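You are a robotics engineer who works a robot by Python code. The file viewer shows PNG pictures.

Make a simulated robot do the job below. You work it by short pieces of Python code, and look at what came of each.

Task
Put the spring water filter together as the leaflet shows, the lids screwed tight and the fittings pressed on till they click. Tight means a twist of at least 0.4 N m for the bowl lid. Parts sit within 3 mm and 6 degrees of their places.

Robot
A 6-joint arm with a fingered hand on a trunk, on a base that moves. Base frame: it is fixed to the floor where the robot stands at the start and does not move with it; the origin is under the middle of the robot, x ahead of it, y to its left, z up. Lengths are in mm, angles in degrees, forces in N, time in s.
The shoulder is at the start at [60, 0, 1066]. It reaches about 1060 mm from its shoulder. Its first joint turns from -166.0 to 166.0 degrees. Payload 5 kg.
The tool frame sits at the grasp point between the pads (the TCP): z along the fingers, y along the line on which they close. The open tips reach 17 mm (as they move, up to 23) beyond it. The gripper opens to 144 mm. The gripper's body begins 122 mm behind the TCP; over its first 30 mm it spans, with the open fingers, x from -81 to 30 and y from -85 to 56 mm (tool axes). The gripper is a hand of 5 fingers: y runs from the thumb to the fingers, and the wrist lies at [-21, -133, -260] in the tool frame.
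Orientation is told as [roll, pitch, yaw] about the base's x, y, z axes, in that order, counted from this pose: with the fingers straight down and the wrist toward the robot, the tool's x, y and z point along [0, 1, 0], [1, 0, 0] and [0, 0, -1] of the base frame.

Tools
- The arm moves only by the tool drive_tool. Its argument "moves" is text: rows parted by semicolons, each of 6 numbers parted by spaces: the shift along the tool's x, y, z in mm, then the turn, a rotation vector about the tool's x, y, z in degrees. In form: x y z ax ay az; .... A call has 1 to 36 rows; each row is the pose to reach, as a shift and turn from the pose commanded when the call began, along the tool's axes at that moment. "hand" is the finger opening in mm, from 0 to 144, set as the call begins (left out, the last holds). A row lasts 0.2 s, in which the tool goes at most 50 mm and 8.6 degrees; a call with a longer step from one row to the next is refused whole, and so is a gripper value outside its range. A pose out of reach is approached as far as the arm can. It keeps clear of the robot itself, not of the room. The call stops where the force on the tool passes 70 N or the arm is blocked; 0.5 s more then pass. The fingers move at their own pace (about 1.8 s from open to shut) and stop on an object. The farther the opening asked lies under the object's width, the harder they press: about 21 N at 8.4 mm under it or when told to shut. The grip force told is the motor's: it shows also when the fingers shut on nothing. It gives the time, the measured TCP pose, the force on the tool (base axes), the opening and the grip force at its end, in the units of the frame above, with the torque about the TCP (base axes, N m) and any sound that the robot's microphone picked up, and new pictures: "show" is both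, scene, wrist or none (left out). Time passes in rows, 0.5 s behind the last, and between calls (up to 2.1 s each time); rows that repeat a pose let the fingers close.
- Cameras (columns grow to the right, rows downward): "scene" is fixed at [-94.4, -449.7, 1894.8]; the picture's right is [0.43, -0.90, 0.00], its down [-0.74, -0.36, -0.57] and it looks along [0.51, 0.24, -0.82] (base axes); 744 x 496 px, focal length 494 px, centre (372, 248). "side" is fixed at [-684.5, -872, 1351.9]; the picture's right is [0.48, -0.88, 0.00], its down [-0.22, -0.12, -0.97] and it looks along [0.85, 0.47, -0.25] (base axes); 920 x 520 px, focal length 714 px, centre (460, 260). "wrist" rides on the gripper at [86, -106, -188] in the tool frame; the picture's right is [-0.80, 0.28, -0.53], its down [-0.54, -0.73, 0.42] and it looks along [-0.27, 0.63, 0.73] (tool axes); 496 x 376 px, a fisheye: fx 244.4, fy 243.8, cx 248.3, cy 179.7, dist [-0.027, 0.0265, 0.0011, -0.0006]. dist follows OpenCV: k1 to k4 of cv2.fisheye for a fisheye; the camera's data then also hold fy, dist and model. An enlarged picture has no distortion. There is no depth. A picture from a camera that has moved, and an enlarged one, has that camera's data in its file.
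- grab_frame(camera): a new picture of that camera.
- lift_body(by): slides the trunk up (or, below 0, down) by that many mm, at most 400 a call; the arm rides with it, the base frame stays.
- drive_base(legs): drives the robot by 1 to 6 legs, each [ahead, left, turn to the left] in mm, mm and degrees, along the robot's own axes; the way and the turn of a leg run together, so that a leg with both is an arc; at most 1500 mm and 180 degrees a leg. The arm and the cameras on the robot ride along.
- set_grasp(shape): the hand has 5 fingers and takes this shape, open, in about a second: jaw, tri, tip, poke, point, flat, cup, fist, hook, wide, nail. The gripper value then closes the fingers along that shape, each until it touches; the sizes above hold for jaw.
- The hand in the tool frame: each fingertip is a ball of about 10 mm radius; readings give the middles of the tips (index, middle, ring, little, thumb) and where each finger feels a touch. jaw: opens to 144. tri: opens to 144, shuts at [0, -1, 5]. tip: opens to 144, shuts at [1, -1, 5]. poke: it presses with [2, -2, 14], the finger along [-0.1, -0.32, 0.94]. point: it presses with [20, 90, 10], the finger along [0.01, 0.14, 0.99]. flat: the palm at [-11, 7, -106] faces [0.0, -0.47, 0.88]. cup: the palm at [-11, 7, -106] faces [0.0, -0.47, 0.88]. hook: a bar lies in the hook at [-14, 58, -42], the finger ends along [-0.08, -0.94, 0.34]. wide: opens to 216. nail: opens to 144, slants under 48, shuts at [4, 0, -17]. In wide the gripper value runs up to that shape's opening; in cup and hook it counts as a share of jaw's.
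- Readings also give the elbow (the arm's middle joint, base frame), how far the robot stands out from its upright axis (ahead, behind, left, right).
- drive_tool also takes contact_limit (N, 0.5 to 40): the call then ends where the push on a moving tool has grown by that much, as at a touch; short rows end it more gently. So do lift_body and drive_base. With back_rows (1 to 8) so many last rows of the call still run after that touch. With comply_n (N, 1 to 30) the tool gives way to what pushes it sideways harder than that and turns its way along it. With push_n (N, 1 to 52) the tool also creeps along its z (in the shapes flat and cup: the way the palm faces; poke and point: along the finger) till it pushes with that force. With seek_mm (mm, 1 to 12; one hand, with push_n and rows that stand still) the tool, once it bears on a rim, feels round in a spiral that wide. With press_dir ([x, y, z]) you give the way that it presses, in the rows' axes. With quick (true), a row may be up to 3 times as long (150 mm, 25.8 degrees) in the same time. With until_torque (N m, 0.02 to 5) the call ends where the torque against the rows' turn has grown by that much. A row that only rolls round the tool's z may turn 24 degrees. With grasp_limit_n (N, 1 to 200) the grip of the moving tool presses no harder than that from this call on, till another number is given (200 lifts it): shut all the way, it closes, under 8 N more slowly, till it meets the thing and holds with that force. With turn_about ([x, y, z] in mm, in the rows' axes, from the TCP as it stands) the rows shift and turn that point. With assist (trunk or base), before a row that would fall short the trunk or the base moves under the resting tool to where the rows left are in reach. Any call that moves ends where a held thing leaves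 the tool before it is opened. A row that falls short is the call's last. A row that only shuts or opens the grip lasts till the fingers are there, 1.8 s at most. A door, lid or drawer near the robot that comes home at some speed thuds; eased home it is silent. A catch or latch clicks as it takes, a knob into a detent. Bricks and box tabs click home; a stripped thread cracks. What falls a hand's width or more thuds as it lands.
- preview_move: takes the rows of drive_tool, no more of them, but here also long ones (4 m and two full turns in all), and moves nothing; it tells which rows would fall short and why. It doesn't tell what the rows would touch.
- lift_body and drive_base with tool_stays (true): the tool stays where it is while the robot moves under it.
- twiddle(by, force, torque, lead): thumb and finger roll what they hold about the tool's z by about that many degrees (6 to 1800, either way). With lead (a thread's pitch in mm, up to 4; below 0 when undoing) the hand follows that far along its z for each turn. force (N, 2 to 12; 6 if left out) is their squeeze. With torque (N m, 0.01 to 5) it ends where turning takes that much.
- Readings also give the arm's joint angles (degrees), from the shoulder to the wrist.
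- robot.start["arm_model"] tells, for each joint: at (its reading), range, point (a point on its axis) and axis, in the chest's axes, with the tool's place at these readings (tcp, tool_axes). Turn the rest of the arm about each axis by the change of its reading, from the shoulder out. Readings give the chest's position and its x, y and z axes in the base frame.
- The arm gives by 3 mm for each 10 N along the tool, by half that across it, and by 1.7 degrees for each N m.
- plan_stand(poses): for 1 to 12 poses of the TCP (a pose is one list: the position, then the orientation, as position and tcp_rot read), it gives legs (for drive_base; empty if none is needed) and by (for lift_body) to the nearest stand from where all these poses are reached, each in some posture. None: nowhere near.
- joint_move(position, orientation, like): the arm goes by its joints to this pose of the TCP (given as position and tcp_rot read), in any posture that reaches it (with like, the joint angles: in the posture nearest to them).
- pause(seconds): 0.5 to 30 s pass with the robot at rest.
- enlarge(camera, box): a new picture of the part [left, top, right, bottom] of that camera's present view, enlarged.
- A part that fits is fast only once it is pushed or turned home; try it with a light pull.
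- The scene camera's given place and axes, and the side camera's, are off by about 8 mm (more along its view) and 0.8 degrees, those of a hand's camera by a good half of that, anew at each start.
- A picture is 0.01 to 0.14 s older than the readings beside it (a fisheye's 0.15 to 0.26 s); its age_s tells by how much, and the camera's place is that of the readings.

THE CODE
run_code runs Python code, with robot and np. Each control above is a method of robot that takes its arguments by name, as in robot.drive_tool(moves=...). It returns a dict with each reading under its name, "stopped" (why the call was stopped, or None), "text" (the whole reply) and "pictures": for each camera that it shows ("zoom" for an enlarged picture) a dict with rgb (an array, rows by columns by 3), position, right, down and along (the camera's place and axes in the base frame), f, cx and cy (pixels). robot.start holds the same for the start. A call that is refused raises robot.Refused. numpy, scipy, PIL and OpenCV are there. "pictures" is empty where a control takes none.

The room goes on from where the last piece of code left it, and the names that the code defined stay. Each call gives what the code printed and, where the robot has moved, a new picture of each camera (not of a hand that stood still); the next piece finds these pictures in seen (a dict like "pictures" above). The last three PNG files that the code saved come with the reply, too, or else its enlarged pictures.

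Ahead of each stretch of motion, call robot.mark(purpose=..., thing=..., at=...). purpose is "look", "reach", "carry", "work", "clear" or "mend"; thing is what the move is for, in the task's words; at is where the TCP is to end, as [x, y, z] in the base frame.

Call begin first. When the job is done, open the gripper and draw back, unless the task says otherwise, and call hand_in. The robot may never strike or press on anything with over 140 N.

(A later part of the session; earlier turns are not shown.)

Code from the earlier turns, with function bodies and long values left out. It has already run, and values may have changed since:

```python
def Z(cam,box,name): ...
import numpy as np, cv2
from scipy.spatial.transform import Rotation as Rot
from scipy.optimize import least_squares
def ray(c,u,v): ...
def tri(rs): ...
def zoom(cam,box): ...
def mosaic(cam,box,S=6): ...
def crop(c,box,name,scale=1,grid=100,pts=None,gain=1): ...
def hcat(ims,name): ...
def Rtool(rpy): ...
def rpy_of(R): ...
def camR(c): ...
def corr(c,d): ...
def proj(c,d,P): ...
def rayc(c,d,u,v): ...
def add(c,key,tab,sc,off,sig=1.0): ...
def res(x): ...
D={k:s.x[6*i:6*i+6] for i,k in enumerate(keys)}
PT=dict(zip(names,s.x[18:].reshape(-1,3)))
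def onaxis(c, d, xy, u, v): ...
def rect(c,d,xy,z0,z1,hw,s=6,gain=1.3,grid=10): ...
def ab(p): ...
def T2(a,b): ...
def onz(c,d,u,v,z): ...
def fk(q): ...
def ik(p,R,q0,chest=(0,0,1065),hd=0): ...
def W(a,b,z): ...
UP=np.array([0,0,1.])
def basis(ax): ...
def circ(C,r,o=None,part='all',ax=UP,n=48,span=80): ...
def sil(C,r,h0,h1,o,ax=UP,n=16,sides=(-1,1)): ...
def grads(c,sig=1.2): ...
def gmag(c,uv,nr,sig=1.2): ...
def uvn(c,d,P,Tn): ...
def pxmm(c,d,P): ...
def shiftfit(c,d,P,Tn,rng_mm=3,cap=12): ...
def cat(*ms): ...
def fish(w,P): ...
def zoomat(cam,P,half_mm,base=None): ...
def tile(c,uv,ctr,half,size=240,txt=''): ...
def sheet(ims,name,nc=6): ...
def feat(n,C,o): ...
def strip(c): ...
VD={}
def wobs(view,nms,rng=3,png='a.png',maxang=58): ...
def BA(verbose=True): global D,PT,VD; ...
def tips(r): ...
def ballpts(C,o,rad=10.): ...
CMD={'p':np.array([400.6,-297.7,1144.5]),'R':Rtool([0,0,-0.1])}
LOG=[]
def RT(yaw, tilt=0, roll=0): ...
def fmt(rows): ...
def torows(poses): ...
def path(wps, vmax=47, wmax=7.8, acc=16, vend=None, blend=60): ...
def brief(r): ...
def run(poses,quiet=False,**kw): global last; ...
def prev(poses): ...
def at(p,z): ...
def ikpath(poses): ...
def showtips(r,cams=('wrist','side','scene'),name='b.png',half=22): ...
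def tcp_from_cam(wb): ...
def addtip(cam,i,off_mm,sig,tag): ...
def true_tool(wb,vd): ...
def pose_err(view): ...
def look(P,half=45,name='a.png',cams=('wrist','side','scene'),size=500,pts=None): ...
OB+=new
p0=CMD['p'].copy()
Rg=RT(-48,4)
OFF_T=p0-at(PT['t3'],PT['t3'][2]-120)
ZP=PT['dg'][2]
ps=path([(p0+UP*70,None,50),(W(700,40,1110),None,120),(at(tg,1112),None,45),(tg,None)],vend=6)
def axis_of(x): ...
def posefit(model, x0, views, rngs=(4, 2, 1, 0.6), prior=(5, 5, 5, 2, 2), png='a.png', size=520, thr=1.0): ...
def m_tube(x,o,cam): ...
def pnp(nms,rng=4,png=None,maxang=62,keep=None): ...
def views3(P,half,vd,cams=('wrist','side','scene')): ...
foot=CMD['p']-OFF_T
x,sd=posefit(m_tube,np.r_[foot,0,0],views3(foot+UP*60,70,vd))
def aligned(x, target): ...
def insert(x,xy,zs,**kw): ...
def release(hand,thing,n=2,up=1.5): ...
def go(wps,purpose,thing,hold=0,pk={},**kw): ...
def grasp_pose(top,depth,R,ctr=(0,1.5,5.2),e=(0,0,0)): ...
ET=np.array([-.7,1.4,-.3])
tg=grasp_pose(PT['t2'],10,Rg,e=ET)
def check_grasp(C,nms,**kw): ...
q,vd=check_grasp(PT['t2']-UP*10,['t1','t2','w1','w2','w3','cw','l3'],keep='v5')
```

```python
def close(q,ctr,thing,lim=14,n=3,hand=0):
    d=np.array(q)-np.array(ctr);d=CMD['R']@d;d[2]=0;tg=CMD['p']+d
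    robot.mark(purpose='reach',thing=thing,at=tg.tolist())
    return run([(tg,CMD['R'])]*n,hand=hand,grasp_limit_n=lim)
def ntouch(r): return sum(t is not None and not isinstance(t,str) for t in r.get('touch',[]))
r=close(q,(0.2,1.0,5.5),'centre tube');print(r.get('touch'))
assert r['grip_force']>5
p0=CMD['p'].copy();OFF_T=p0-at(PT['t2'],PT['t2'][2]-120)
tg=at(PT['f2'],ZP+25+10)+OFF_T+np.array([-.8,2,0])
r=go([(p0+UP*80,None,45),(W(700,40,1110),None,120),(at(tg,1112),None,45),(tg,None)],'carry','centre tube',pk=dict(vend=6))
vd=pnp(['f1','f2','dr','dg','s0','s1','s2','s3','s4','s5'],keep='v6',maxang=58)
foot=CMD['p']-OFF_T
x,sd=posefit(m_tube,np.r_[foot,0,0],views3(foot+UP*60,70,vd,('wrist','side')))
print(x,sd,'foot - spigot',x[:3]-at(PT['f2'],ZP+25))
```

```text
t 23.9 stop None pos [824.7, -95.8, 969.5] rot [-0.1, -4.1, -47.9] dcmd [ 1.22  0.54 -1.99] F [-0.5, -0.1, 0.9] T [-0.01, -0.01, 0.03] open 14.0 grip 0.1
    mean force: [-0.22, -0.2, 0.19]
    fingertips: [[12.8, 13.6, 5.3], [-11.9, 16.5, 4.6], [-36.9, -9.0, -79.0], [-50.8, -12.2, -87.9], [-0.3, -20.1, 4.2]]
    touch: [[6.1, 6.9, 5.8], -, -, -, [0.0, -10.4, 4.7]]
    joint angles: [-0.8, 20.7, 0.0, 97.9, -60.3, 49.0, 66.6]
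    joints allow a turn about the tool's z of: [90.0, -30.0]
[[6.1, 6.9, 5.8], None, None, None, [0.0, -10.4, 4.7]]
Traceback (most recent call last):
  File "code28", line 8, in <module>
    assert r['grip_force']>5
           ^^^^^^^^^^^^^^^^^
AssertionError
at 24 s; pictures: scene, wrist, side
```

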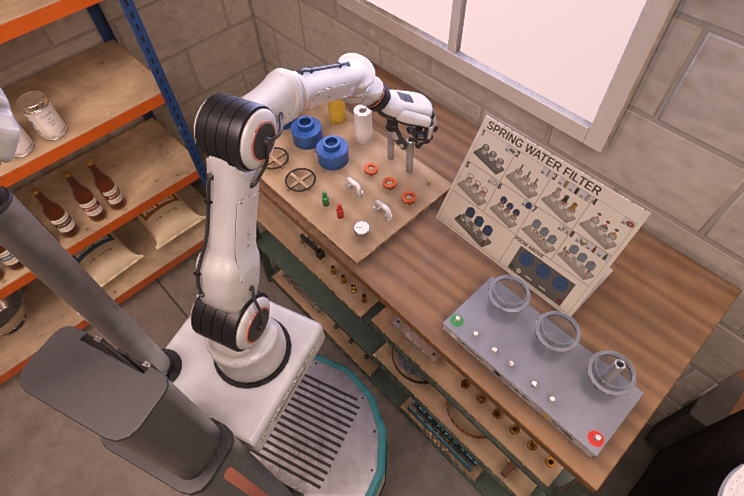

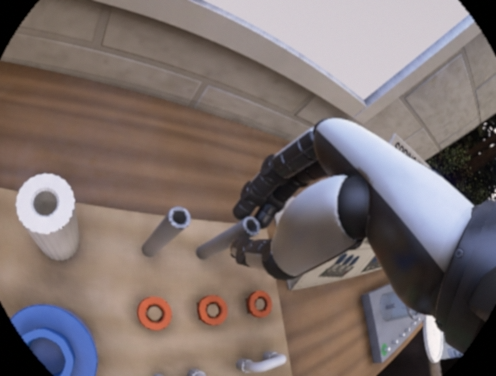

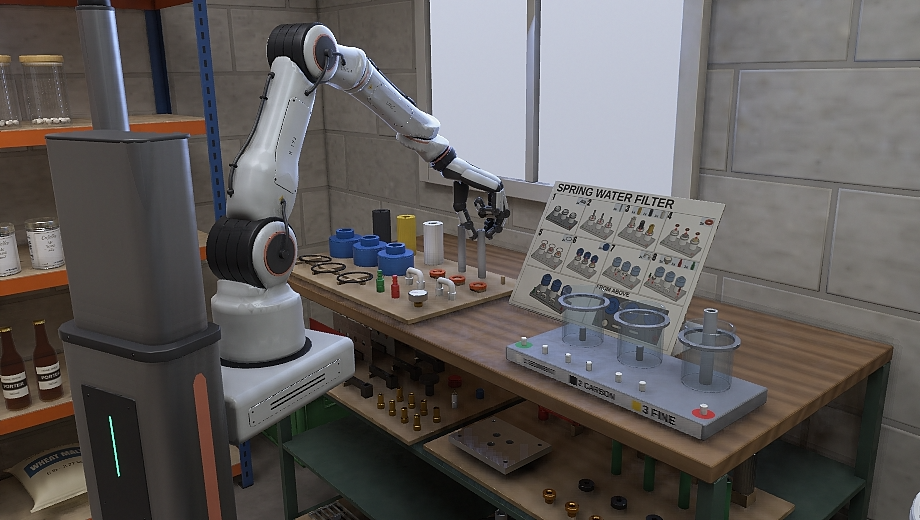

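```python
r=robot.pause(seconds=0.5);brief(r)
assert r['grip_force']>8 and ntouch(r)==3
p0=CMD['p'].copy();OFF_T=p0-at(PT['t2'],PT['t2'][2]-120)
tg=at(PT['f2'],ZP+25+10)+OFF_T+np.array([-.8,2,0])
r=go([(p0+UP*80,None,45),(W(700,40,1110),None,120),(at(tg,1112),None,45),(tg,None)],'carry','centre tube',pk=dict(vend=6))
vd=pnp(['f1','f2','dr','dg','s0','s1','s2','s3','s4','s5'],keep='v6',maxang=58)
foot=CMD['p']-OFF_T
x,sd=posefit(m_tube,np.r_[foot,0,0],views3(foot+UP*60,70,vd,('wrist','side')))
print(x,sd,'foot - spigot',x[:3]-at(PT['f2'],ZP+25))
```

```text
t 24.4 stop None pos [824.7, -95.8, 969.8] rot [-0.1, -4.1, -47.9] dcmd [ 1.22  0.54 -1.69] F [-1.0, -0.9, -0.3] T [-0.02, -0.03, -0.01] open 9.9 grip 8.5
    mean force: [0.06, -0.41, 0.77]
    fingertips: [[12.8, 13.6, 5.3], [-12.4, 12.5, 6.5], [-36.9, -9.0, -79.0], [-50.8, -12.2, -87.9], [-0.3, -20.1, 4.2]]
    touch: [[6.3, 6.9, 6.1], [-6.5, 6.3, 5.0], -, -, [0.2, -9.9, 4.8]]
    joint angles: [-0.8, 20.7, 0.0, 97.9, -60.3, 49.0, 66.6]
t 29.5 stop None pos [457.6, -585.6, 1019.6] rot [0.0, -4.1, -48.0] dcmd [ 1.25 -0.07  0.14] F [-0.4, 0.3, -0.4] T [-0.01, 0.02, 0.03] open 9.3 grip 13.9
    fingertips: [[13.2, 10.5, 5.6], [-13.1, 10.9, 5.3], [-36.1, -6.7, -92.4], [-53.6, -8.2, -99.8], [-1.1, -17.1, 4.1]]
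    touch: [[8.4, 5.5, 4.7], [-8.8, 5.4, 5.2], -, -, [0.2, -8.2, 4.3]]
    joint angles: [69.8, 13.5, 0.0, 100.3, 19.7, 35.2, -51.1]
    joints allow a turn about the tool's z of: [0.0, -100.0]
pnp [-0.54 -0.02  1.56  0.05 -0.    0.09] {'f1': 1.6, 'f2': 0.4, 'dr': 0.3, 'dg': 0.5, 's0': 2.5, 's1': 1.9, 's2': 1.9, 's3': 1.7, 's4': 0.7, 's5': 0.3}
[ 457.69 -586.08  905.72   -0.3     0.27] [0.06 0.06 0.04 0.04 0.04] foot - spigot [-1.25 -0.73 11.65]
at 30 s; pictures: scene, wrist, side, a.png
```

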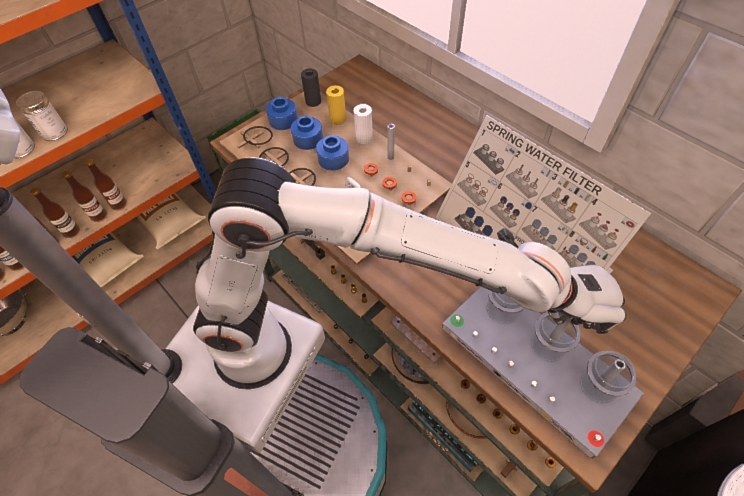

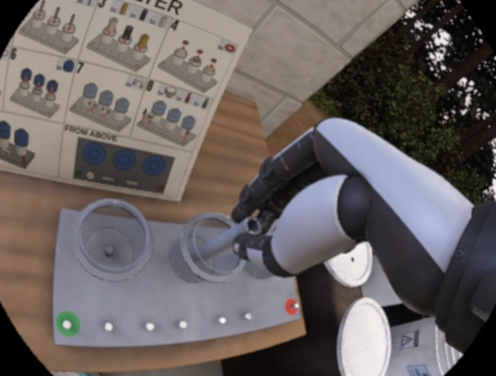

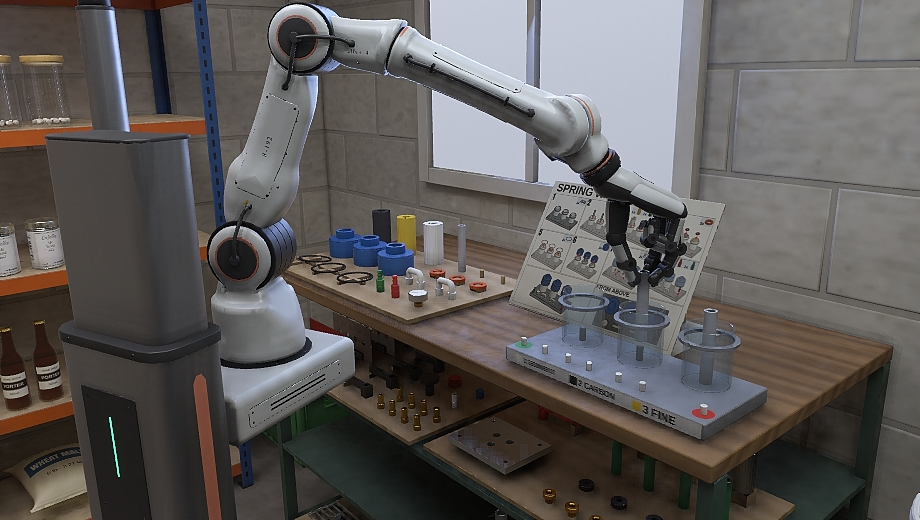

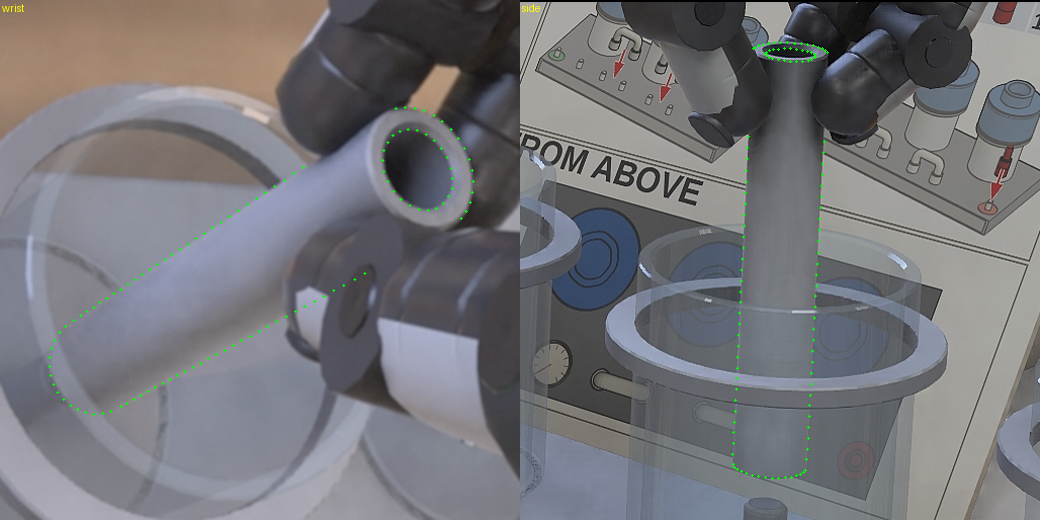

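```python
robot.mark(purpose='carry',thing='centre tube',at=aligned(x,at(PT['f2'],ZP))[0].tolist())
r=insert(x,PT['f2'],[ZP+31,ZP+26,ZP+21,ZP+16,ZP+11,ZP+6,ZP+2,ZP-1,ZP-3],contact_limit=8)
look(at(PT['f2'],930),75,'b.png');
assert r['stopped'] is None and r['contact_force'][2]<9
ET=np.array([.3,2.2,-.3])
tg=grasp_pose(PT['t1'],10,Rg,(0.2,1,5.3),e=ET)
r=go([(CMD['p']+UP*65,None,45),(W(720,60,1065),Rg,120),(tg+UP*70,Rg,45),(tg,Rg)],'reach','centre tube',hold=2,hand=34,pk=dict(vend=6))
q,vd=check_grasp(PT['t1']-UP*10,['t1','w1','w2','w3','cw','cy','l3'],keep='v7')
look(PT['t1'],45);
```

```text
t 31.6 stop None pos [456.4, -585.5, 983.4] rot [0.4, -4.2, -48.1] dcmd [-0.68 -0.11  3.6 ] F [0.7, -0.5, 5.9] T [0.02, 0.02, -0.03] open 8.7 grip 14.6
    fingertips: [[12.1, 10.8, 5.5], [-13.1, 10.9, 5.3], [-36.1, -6.7, -92.4], [-53.6, -8.2, -99.8], [-0.1, -18.1, 3.8]]
    touch: [[7.8, 5.1, 5.7], [-7.7, 5.0, 4.5], -, -, [0.4, -9.3, 4.0]]
    joint angles: [70.1, 15.8, 0.0, 102.9, 26.7, 30.6, -56.1]
    joints allow a turn about the tool's z of: [0.0, -100.0]
foot z now ~ 869.5232230208029 target 866.0757224521268
t 38.6 stop None pos [849.4, -24.9, 972.3] rot [-0.2, -4.0, -48.0] dcmd [-0.72  0.47  0.61] F [0.0, -0.3, -0.1] T [0.0, 0.0, 0.0] open 33.8 grip 0.0
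    fingertips: [[12.2, 27.3, 5.5], [-12.3, 27.2, 4.9], [-36.3, -10.0, -78.8], [-51.6, -12.1, -88.1], [-0.4, -28.9, 4.8]]
    joint angles: [-7.7, 25.4, 0.0, 90.7, -61.5, 56.6, 67.8]
    joints allow a turn about the tool's z of: [80.0, -40.0]
pnp [-1.19 -0.41 -0.94  0.02 -0.05 -0.01] {'t1': 0.1, 'w1': 0.4, 'w2': 0.4, 'w3': 0.6, 'cw': 2.1, 'l3': 0.3}
true-cmd [0.27 0.78 0.76] part in tool [ 1.18 -0.1   6.28]
at 39 s; pictures: scene, wrist, side, b.png, a.png
```

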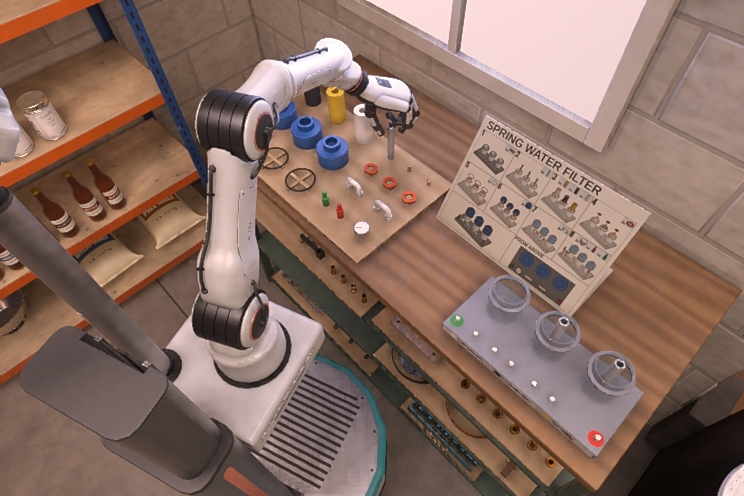

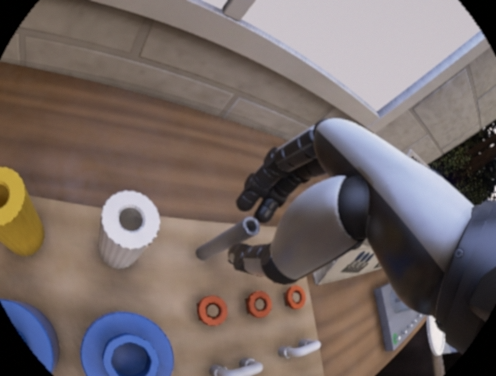

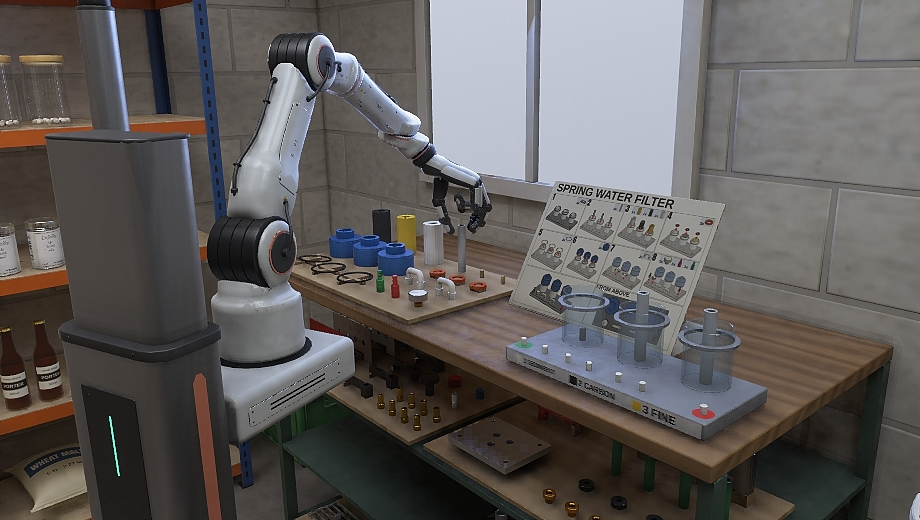

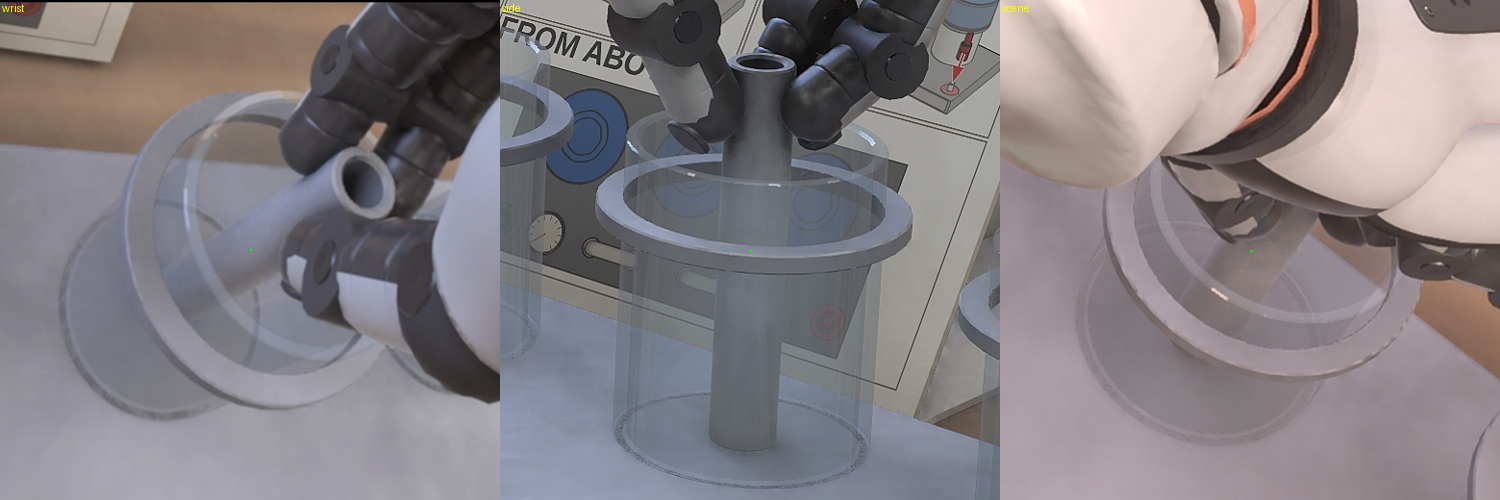

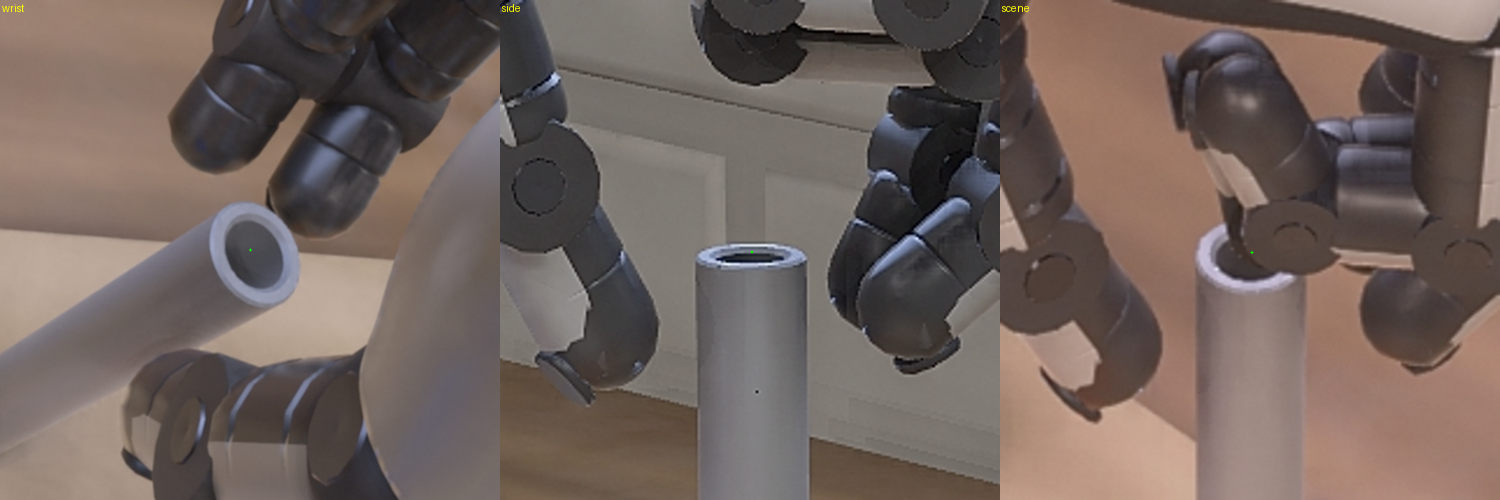

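```python
r=close(q,(0.2,0.8,5.5),'centre tube',n=5)
assert r['grip_force']>6 and ntouch(r)==3
p0=CMD['p'].copy();OFF_T=p0-at(PT['t1'],PT['t1'][2]-120)
tg=at(PT['f1'],ZP+25+9)+OFF_T+np.array([0,1,0])
r=go([(p0+UP*85,None,45),(W(700,60,1110),None,120),(at(tg,1112),None,45),(tg,None)],'carry','centre tube',pk=dict(vend=6))
vd=pnp(['f1','f2','dr','dg','s0','s1','s2','s3','s4','s5'],keep='v8',maxang=58)
foot=CMD['p']-OFF_T
x,sd=posefit(m_tube,np.r_[foot,0,0],views3(foot+UP*60,70,vd,('wrist','side')))
print(x,sd,'foot - spigot',x[:3]-at(PT['f1'],ZP+25))
```

```text
t 40.1 stop None pos [851.9, -23.5, 971.6] rot [-0.2, -4.0, -48.0] dcmd [ 1.62  0.58 -0.09] F [0.1, 0.3, -0.5] T [0.02, 0.0, -0.01] open 8.9 grip 13.5
    mean force: [0.04, -0.08, 0.27]
    fingertips: [[11.4, 14.0, 5.9], [-13.1, 14.4, 4.6], [-36.2, -10.3, -82.8], [-50.9, -11.1, -92.8], [1.2, -14.4, 3.8]]
    touch: [[7.3, 9.3, 5.2], [-6.5, 7.9, 5.3], -, -, [-0.2, -6.2, 5.4]]
    joint angles: [-7.9, 25.6, 0.0, 90.5, -61.6, 56.7, 67.8]
    joints allow a turn about the tool's z of: [70.0, -40.0]
t 44.9 stop None pos [500.4, -466.7, 1019.2] rot [-0.1, -3.9, -47.9] dcmd [-1.04  0.72  0.61] F [0.1, -0.3, -0.3] T [0.02, 0.04, 0.04] open 8.8 grip 13.9
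    fingertips: [[11.4, 14.0, 5.9], [-13.1, 14.4, 4.6], [-36.4, -6.3, -92.2], [-52.0, -7.8, -99.4], [0.2, -13.8, 4.5]]
    touch: [[6.9, 10.2, 5.4], [-8.5, 7.6, 5.2], -, -, [-0.6, -6.1, 5.0]]
    joint angles: [58.9, 0.0, 0.0, 116.7, 10.6, 27.7, -31.5]
    joints allow a turn about the tool's z of: [0.0, 0.0]
pnp [-0.26  0.28 -0.01  0.05 -0.08 -0.03] {'f1': 1.6, 'f2': 3.0, 'dr': 0.4, 'dg': 1.1, 's0': 0.8, 's1': 0.7, 's2': 0.7, 's3': 0.7, 's4': 0.9, 's5': 0.6}
[ 501.49 -467.92  904.56    0.44    0.5 ] [0.06 0.06 0.04 0.04 0.05] foot - spigot [-1.16  0.46 10.48]
at 45 s; pictures: scene, wrist, side, a.png
```

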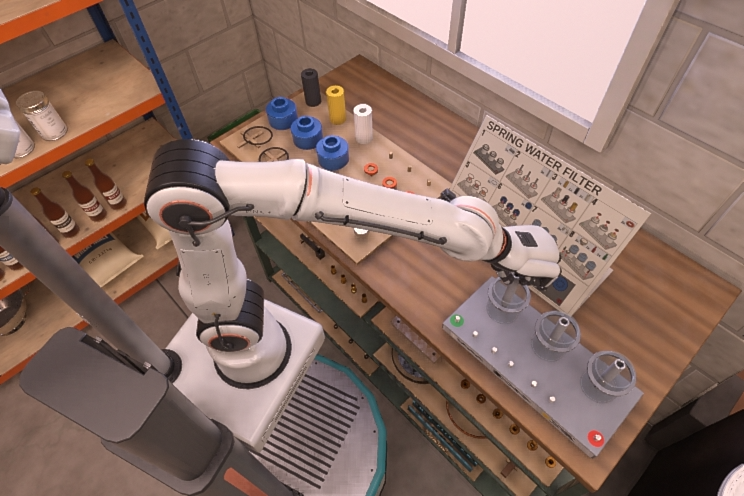

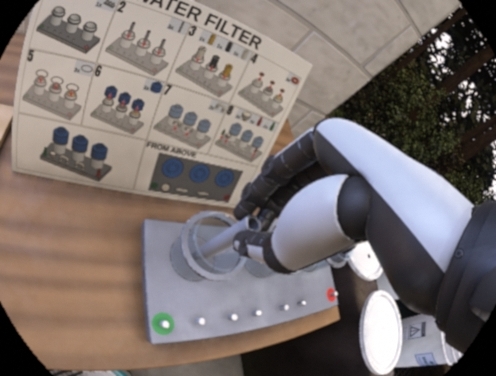

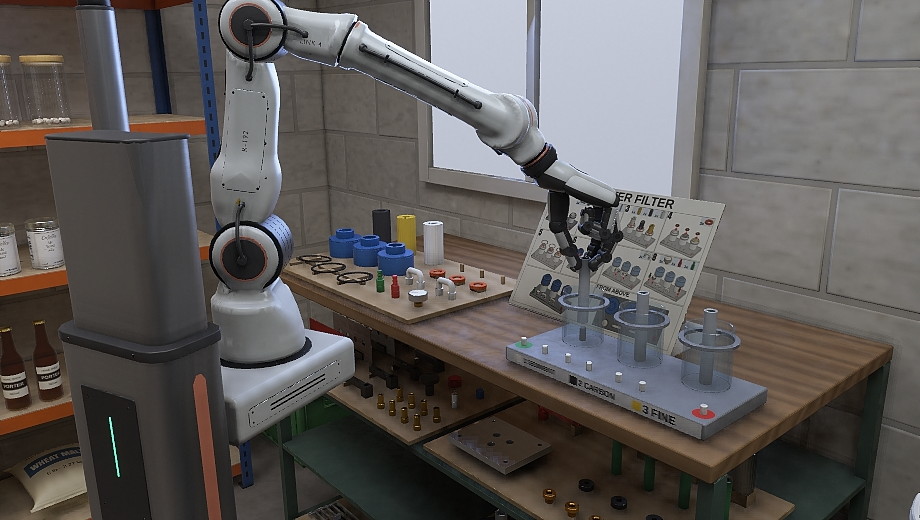

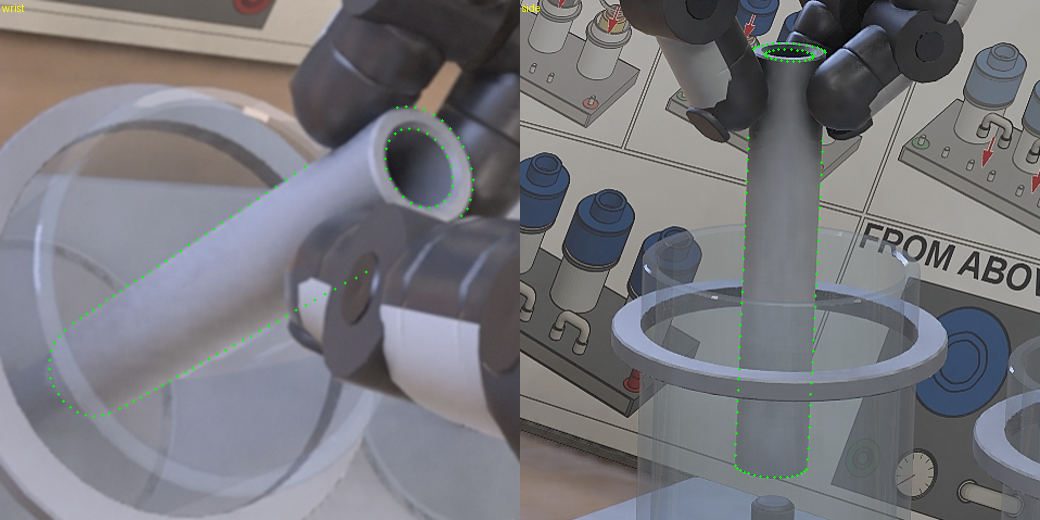

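```python
robot.mark(purpose='carry',thing='centre tube',at=aligned(x,at(PT['f1'],ZP))[0].tolist())
r=insert(x,PT['f1'],[ZP+31,ZP+26,ZP+21,ZP+16,ZP+11,ZP+6,ZP+2,ZP-1,ZP-3],contact_limit=8)
look(at(PT['f1'],930),75,'b.png');
assert r['stopped'] is None and r['contact_force'][2]<9
BA();ZP=PT['dg'][2]
ET=np.array([.2,1.5,0])
Rc=RT(-20,4)
tg=grasp_pose(PT['cw'],6.5,Rc,(0.2,1,5.3),e=ET)
ps=path([(CMD['p']+UP*65,None,45),(W(720,100,1060),RT(-35,4),120),(tg+UP*65,Rc,45),(tg,Rc)]);ikpath(ps)
```

```text
t 47.5 stop stopped in row 9: the force on the tool changed by as much as was asked; the commanded pose now lies on the row's line, as far along as the tool got pos [502.6, -466.6, 984.6] rot [0.1, -4.8, -48.0] dcmd [0. 0. 0.] F [-1.6, 0.4, 1.5] T [0.03, 0.03, 0.03] open 7.9 grip 13.6
    fingertips: [[13.5, 13.9, 4.8], [-13.2, 14.2, 4.9], [-36.4, -6.3, -92.2], [-52.0, -7.8, -99.4], [0.2, -13.8, 4.5]]
    touch: [[6.6, 9.1, 4.8], [-6.4, 7.8, 5.0], -, -, [-0.4, -5.6, 4.4]]
    joint angles: [58.9, 2.4, 0.0, 119.6, 18.6, 21.2, -36.3]
    joints allow a turn about the tool's z of: [0.0, 0.0]
    stopped in row 9: the force on the tool changed by as much as was asked; the commanded pose now lies on the row's line, as far along as the tool got
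foot z now ~ 869.9591708043665 target 866.0757224521268
Traceback (most recent call last):
  File "code32", line 5, in <module>
    assert r['stopped'] is None and r['contact_force'][2]<9
           ^^^^^^^^^^^^^^^^^^^^^^^^^^^^^^^^^^^^^^^^^^^^^^^^
AssertionError
at 47 s; pictures: scene, wrist, side, b.png
```

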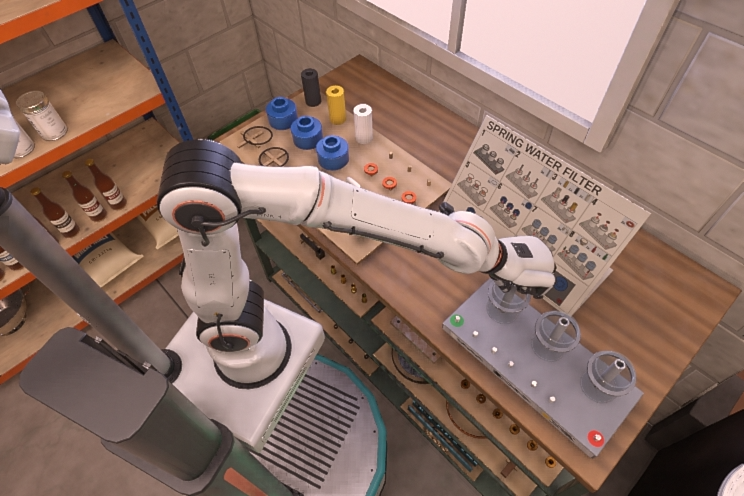

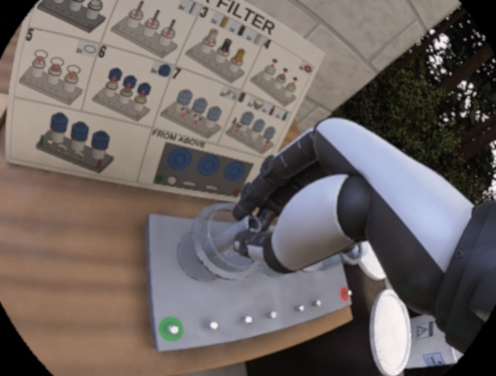

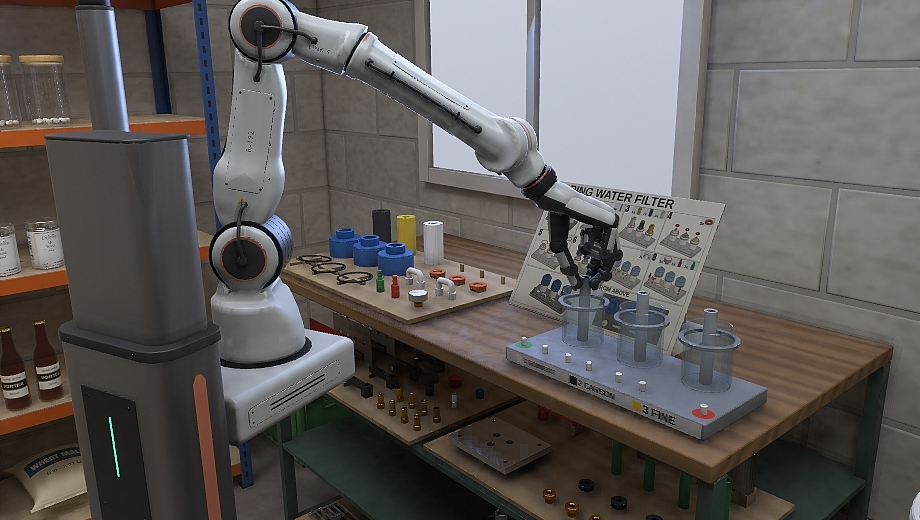

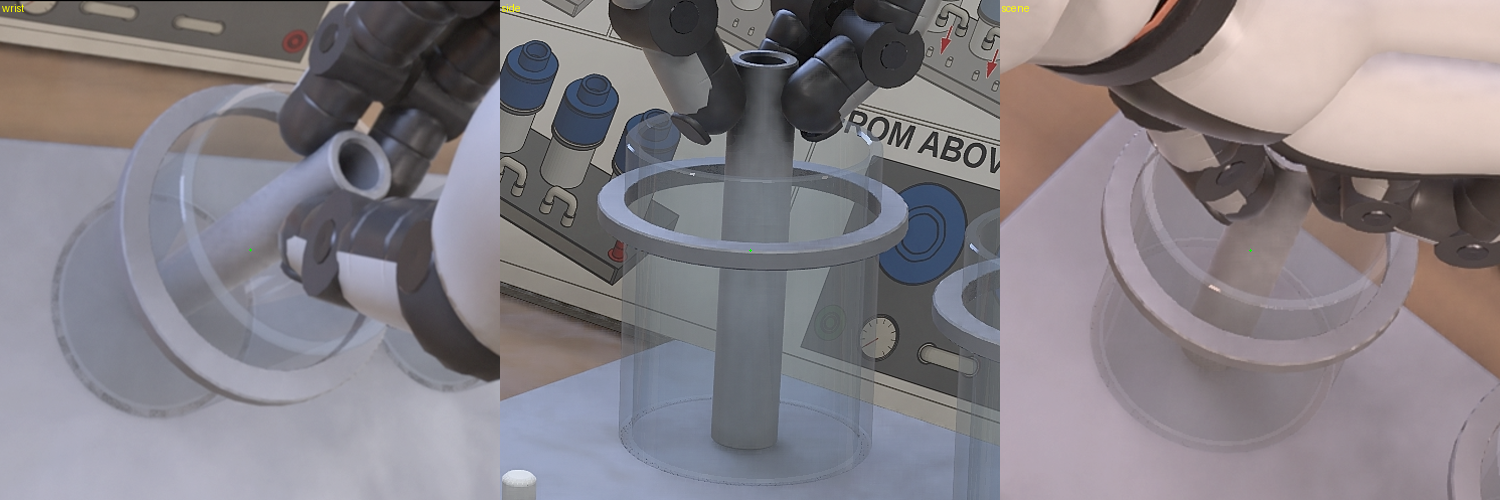

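```python
BA();ZP=PT['dg'][2]
ET=np.array([.2,1.,0])
Rc=RT(-20,4)
tg=grasp_pose(PT['cw'],6.5,Rc,(0.2,1,5.3),e=ET)
r=go([(CMD['p']+UP*65,None,45),(W(720,100,1060),RT(-35,4),120),(tg+UP*65,Rc,45),(tg,Rc)],'reach','white cartridge',hold=1,hand=70,pk=dict(vend=6))
q,vd=check_grasp(PT['cw']-UP*6.5,['cw','cy','cb','w1','w2','w3','l2','l3'],keep='v9',png='b.png')
look(PT['cw'],60);
```

```text
cost 98.6 175 {'scene': array([ 0.8 ,  0.08, -3.02,  0.03, -1.34,  0.63]), 'side': array([ 3.07,  0.58,  7.85, -0.19, -0.32,  0.66]), 'wrist': array([ -6.05,   1.7 , -13.52,   0.11,   0.33,  -0.34])} wsd [0.56 0.52 0.49 0.06 0.05 0.05]
{'v5': array([-0.63, -0.09, -1.12, -0.06, -0.05,  0.03]), 'v6': array([-0.53,  0.06,  1.29,  0.02,  0.04,  0.1 ]), 'v7': array([-0.37, -0.2 , -0.5 ,  0.03, -0.02, -0.03]), 'v8': array([-0.08,  0.2 ,  0.02,  0.01, -0.07, -0.08])}
t3 [ 798.39 -164.74  976.35] [-0.59 -0.46  0.26] [0.61 0.43 0.47]
cb [975.29 306.76 963.75] [-0.91 -1.65  0.49] [0.98 0.79 0.54]
ga [567.18 -72.51 886.08] [-0.28 -0.47  0.56] [0.66 0.49 0.57]
f1 [ 502.34 -468.07  945.6 ] [-0.3   0.31  0.43] [0.55 0.42 0.49]
f3 [ 414.77 -701.76  945.66] [-0.54  0.64  0.51] [0.61 0.57 0.5 ]
outl [('v6', 's0', np.float64(5.4)), ('v8', 'f2', np.float64(15.8))]
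t 52.7 stop None pos [890.0, 82.8, 962.2] rot [0.0, -3.8, -19.9] dcmd [ 0.31  1.01 -0.34] F [0.3, -0.1, -1.2] T [-0.02, -0.04, 0.01] open 69.5 grip 0.1
    fingertips: [[13.2, 45.2, 6.4], [-12.8, 45.1, 6.8], [-35.4, -10.2, -78.2], [-51.8, -12.0, -88.3], [0.3, -47.1, 4.4]]
    joint angles: [-11.6, 28.1, 0.0, 87.9, -48.2, 39.0, 48.1]
    joints allow a turn about the tool's z of: [80.0, -20.0]
pnp [ 0.79 -0.47 -1.19 -0.01  0.04  0.01] {'cw': 1.1, 'cy': 0.4, 'cb': 0.9, 'w1': 0.3, 'w2': 0.3, 'w3': 0.2, 'l2': 0.9, 'l3': 0.9}
true-cmd [-1.26  0.63  1.31] part in tool [1.05 2.18 6.68]
at 53 s; pictures: scene, wrist, side, b.png, a.png
```

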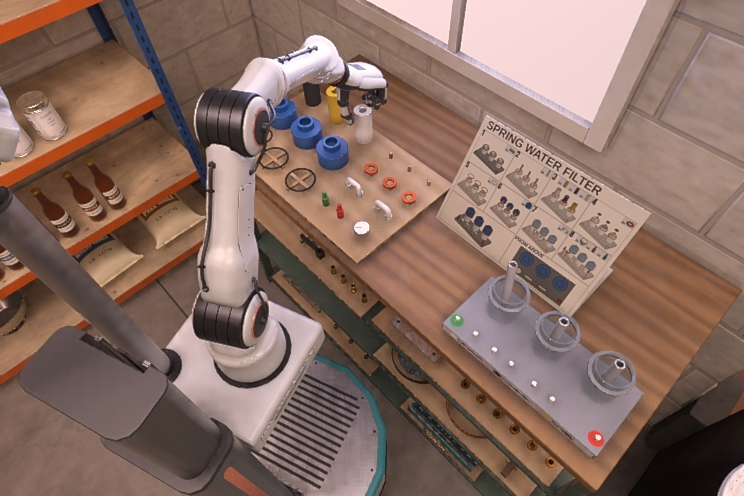

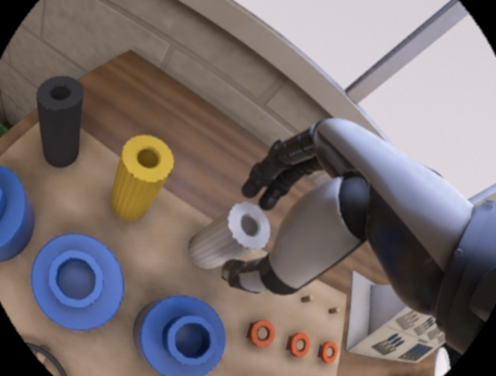

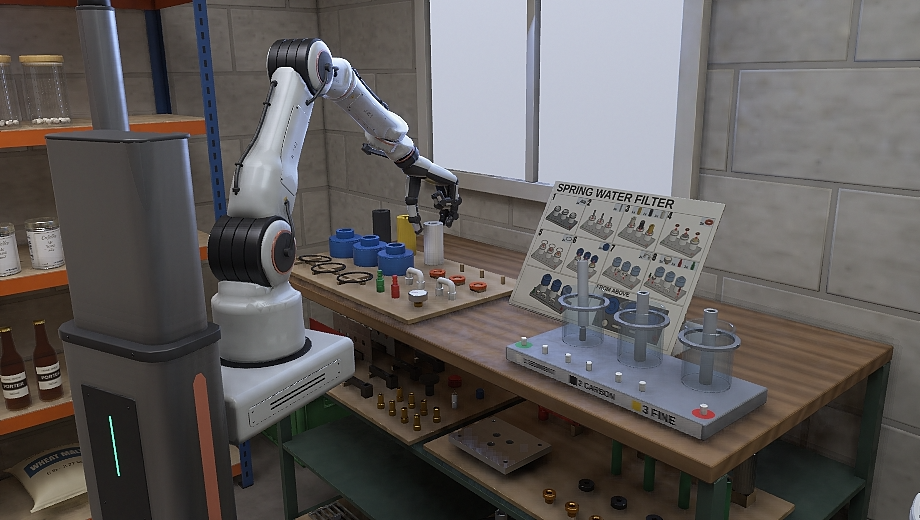

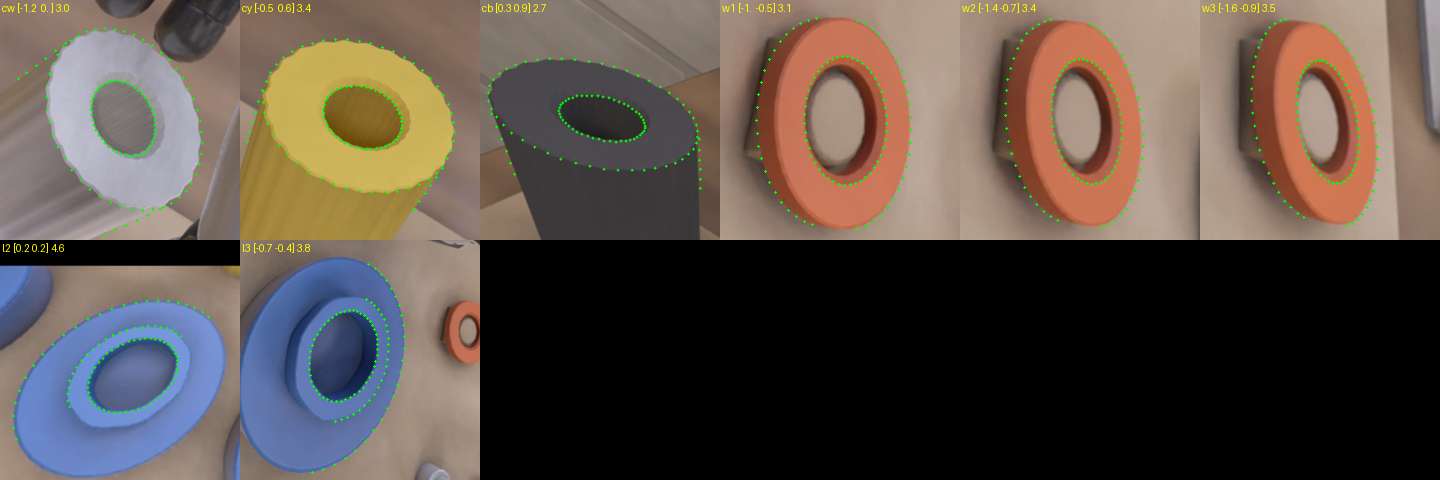

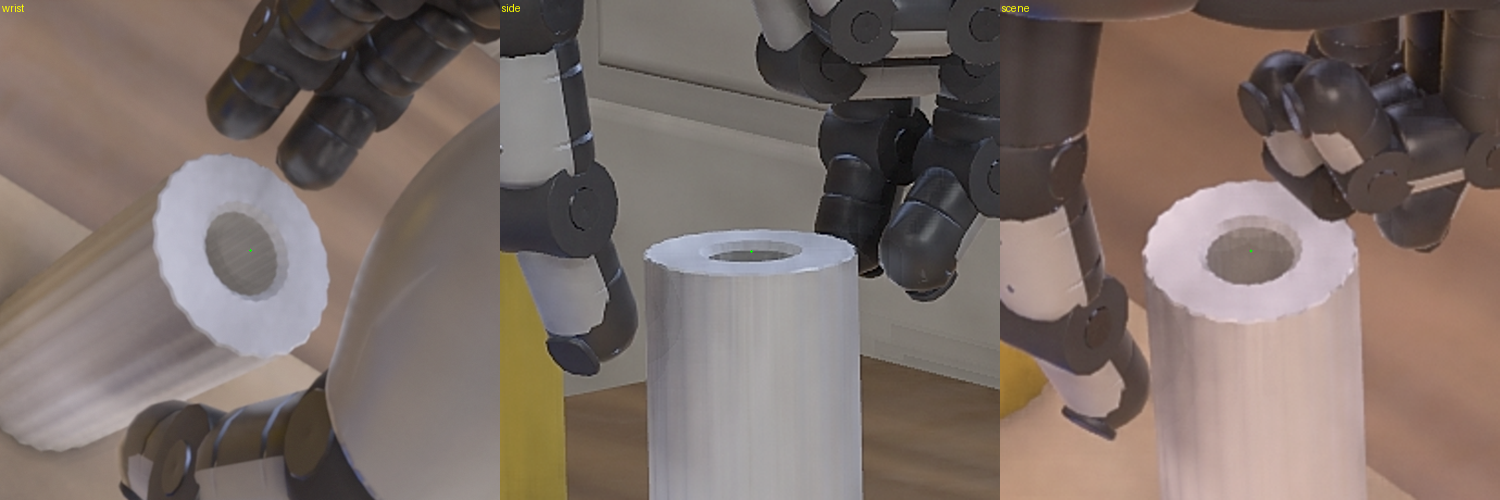

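```python
vs=views3(at(PT['f1'],950),85,0,('side','scene'))
x,sd=posefit(m_tube,np.r_[at(PT['f1'],ZP+25),0,0],vs,rngs=(8,4,2,1,.6),prior=(8,8,8,4,4),size=700)
print(x,sd,x[:3]-at(PT['f1'],ZP))
look(at(PT['f1'],895),25,'b.png',('side','scene'),700);
```

```text
[ 511.78 -465.57  893.77   -6.07   10.23] [0.12 0.05 0.06 0.07 0.22] [ 9.44  2.5  23.86]
at 53 s; pictures: a.png, b.png
```

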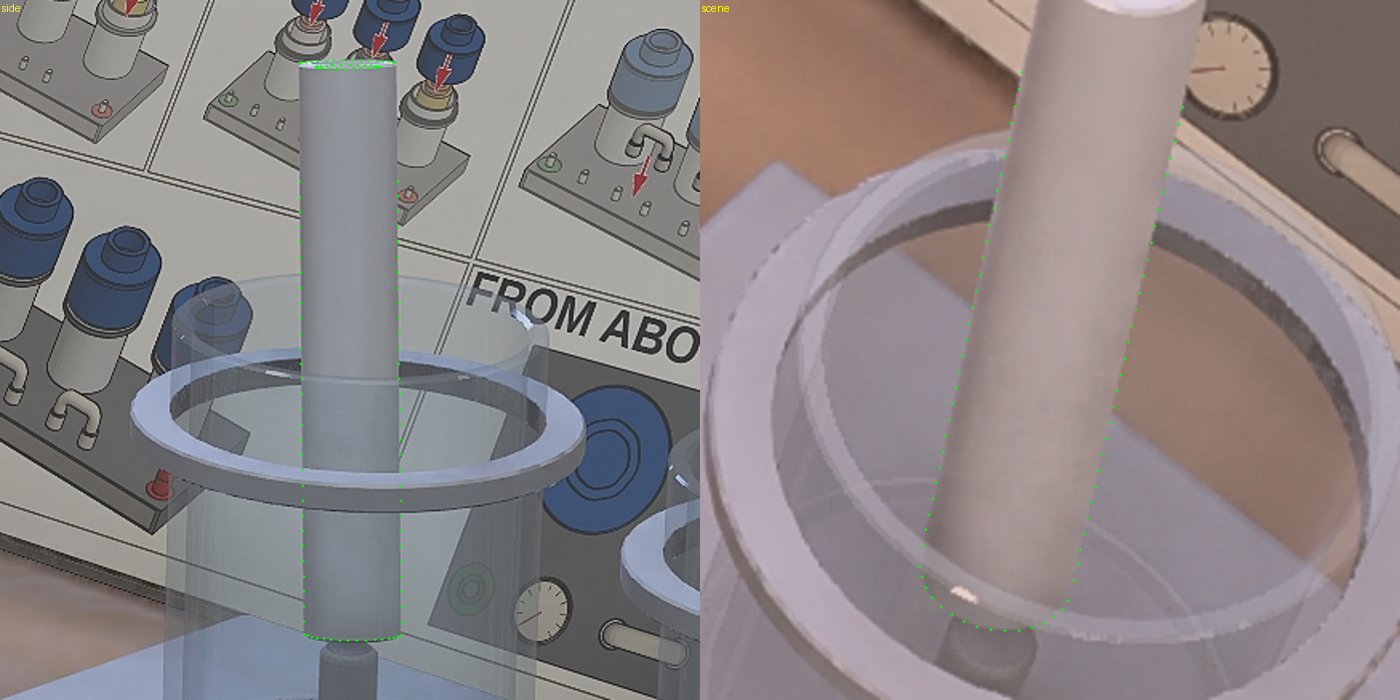

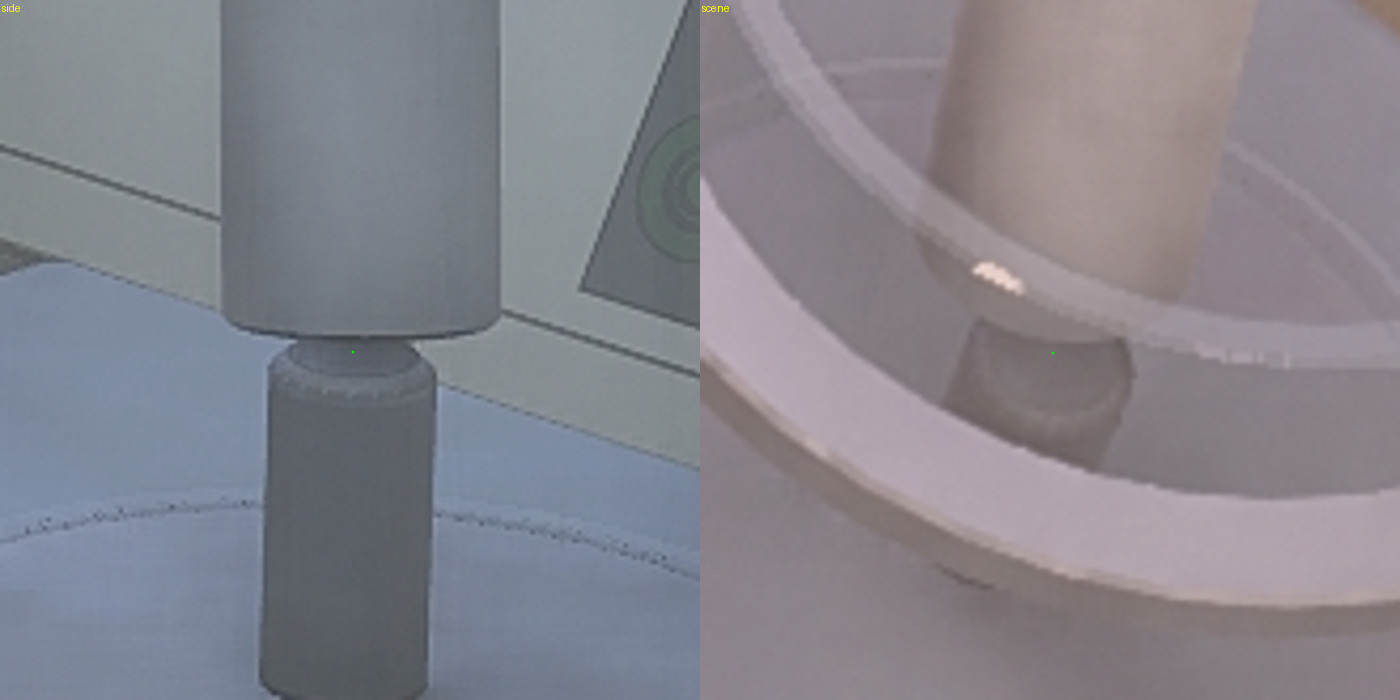

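```python
OB[:]=[o for o in OB if (o['view'],o['n']) not in [('v6','s0'),('v8','f2')]];BA(False);ZP=PT['dg'][2]
def m_tube2(x,o,cam):
    C=x[:3];ax=axis_of(x)
    return cat(sil(C,10,3,115,o,ax,n=30),circ(C+ax*.5,9.9,o,'near',ax,n=32),circ(C+ax*119.5,9.9,o,'far',ax,n=32),circ(C+ax*118.7,6.5,o,'all',ax,n=24))
vs=views3(x[:3]+axis_of(x)*60,75,0,('side','scene'))
xt,sd=posefit(m_tube2,x,vs,rngs=(2,1,.6),png='b.png');print(xt,sd)
Rt=Rot.from_rotvec(np.radians([xt[3],xt[4],0])).as_matrix();ax=axis_of(xt)
Rm=Rt@RT(-48,4);Cg=xt[:3]+ax*110
tg=Cg-Rm@np.array([.2,.8,5.3])-np.array([-.3,.7,.6])
wps=[(CMD['p']+UP*60,None,45),(W(720,60,1075),RT(-35,4),120),(tg+ax*70,Rm,45),(tg+ax*28,Rm)]
ikpath(path(wps))
r=go(wps,'mend','centre tube',pk=dict(vend=6))
vd=pnp(['f1','dr','dg','s0','s1','s2','s3','s4','s5'],maxang=58)
xt,sd=posefit(m_tube2,xt,views3(xt[:3]+ax*60,75,vd),rngs=(2,1,.6));print(xt,sd)
```

```text
[ 511.96 -465.52  893.69   -5.97    9.92] [0.12 0.05 0.06 0.04 0.07]
q min [-11.62  -5.35  86.16 -47.75  32.89   0.01   0.  ] max [ 47.28  27.46 113.83 -27.81  44.42  46.85   0.  ] step [4.97 4.95 5.71 2.59 3.45 4.85 0.  ]
t 57.6 stop None pos [534.0, -451.0, 1033.0] rot [-11.4, -1.5, -47.6] dcmd [-1.96 -0.35 -0.49] F [0.5, 0.2, -0.4] T [-0.05, 0.03, 0.01] open 69.5 grip 0.0
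    fingertips: [[13.2, 45.2, 6.4], [-12.8, 45.1, 6.8], [-35.4, -10.2, -78.2], [-51.8, -12.0, -88.3], [0.3, -47.1, 4.4]]
    joint angles: [47.0, 1.3, 0.0, 112.4, -28.5, 33.5, 2.5]
    joints allow a turn about the tool's z of: [150.0, 0.0]
pnp [ 0.17 -0.71  0.48  0.   -0.    0.03] {'f1': 0.4, 'dr': 0.8, 'dg': 0.3, 's0': 1.0, 's1': 0.9, 's2': 0.6, 's3': 0.4, 's4': 0.2, 's5': 0.3}
[ 511.89 -465.59  893.51   -6.08   10.13] [0.06 0.04 0.04 0.03 0.04]
at 58 s; pictures: scene, wrist, side, b.png, a.png
```

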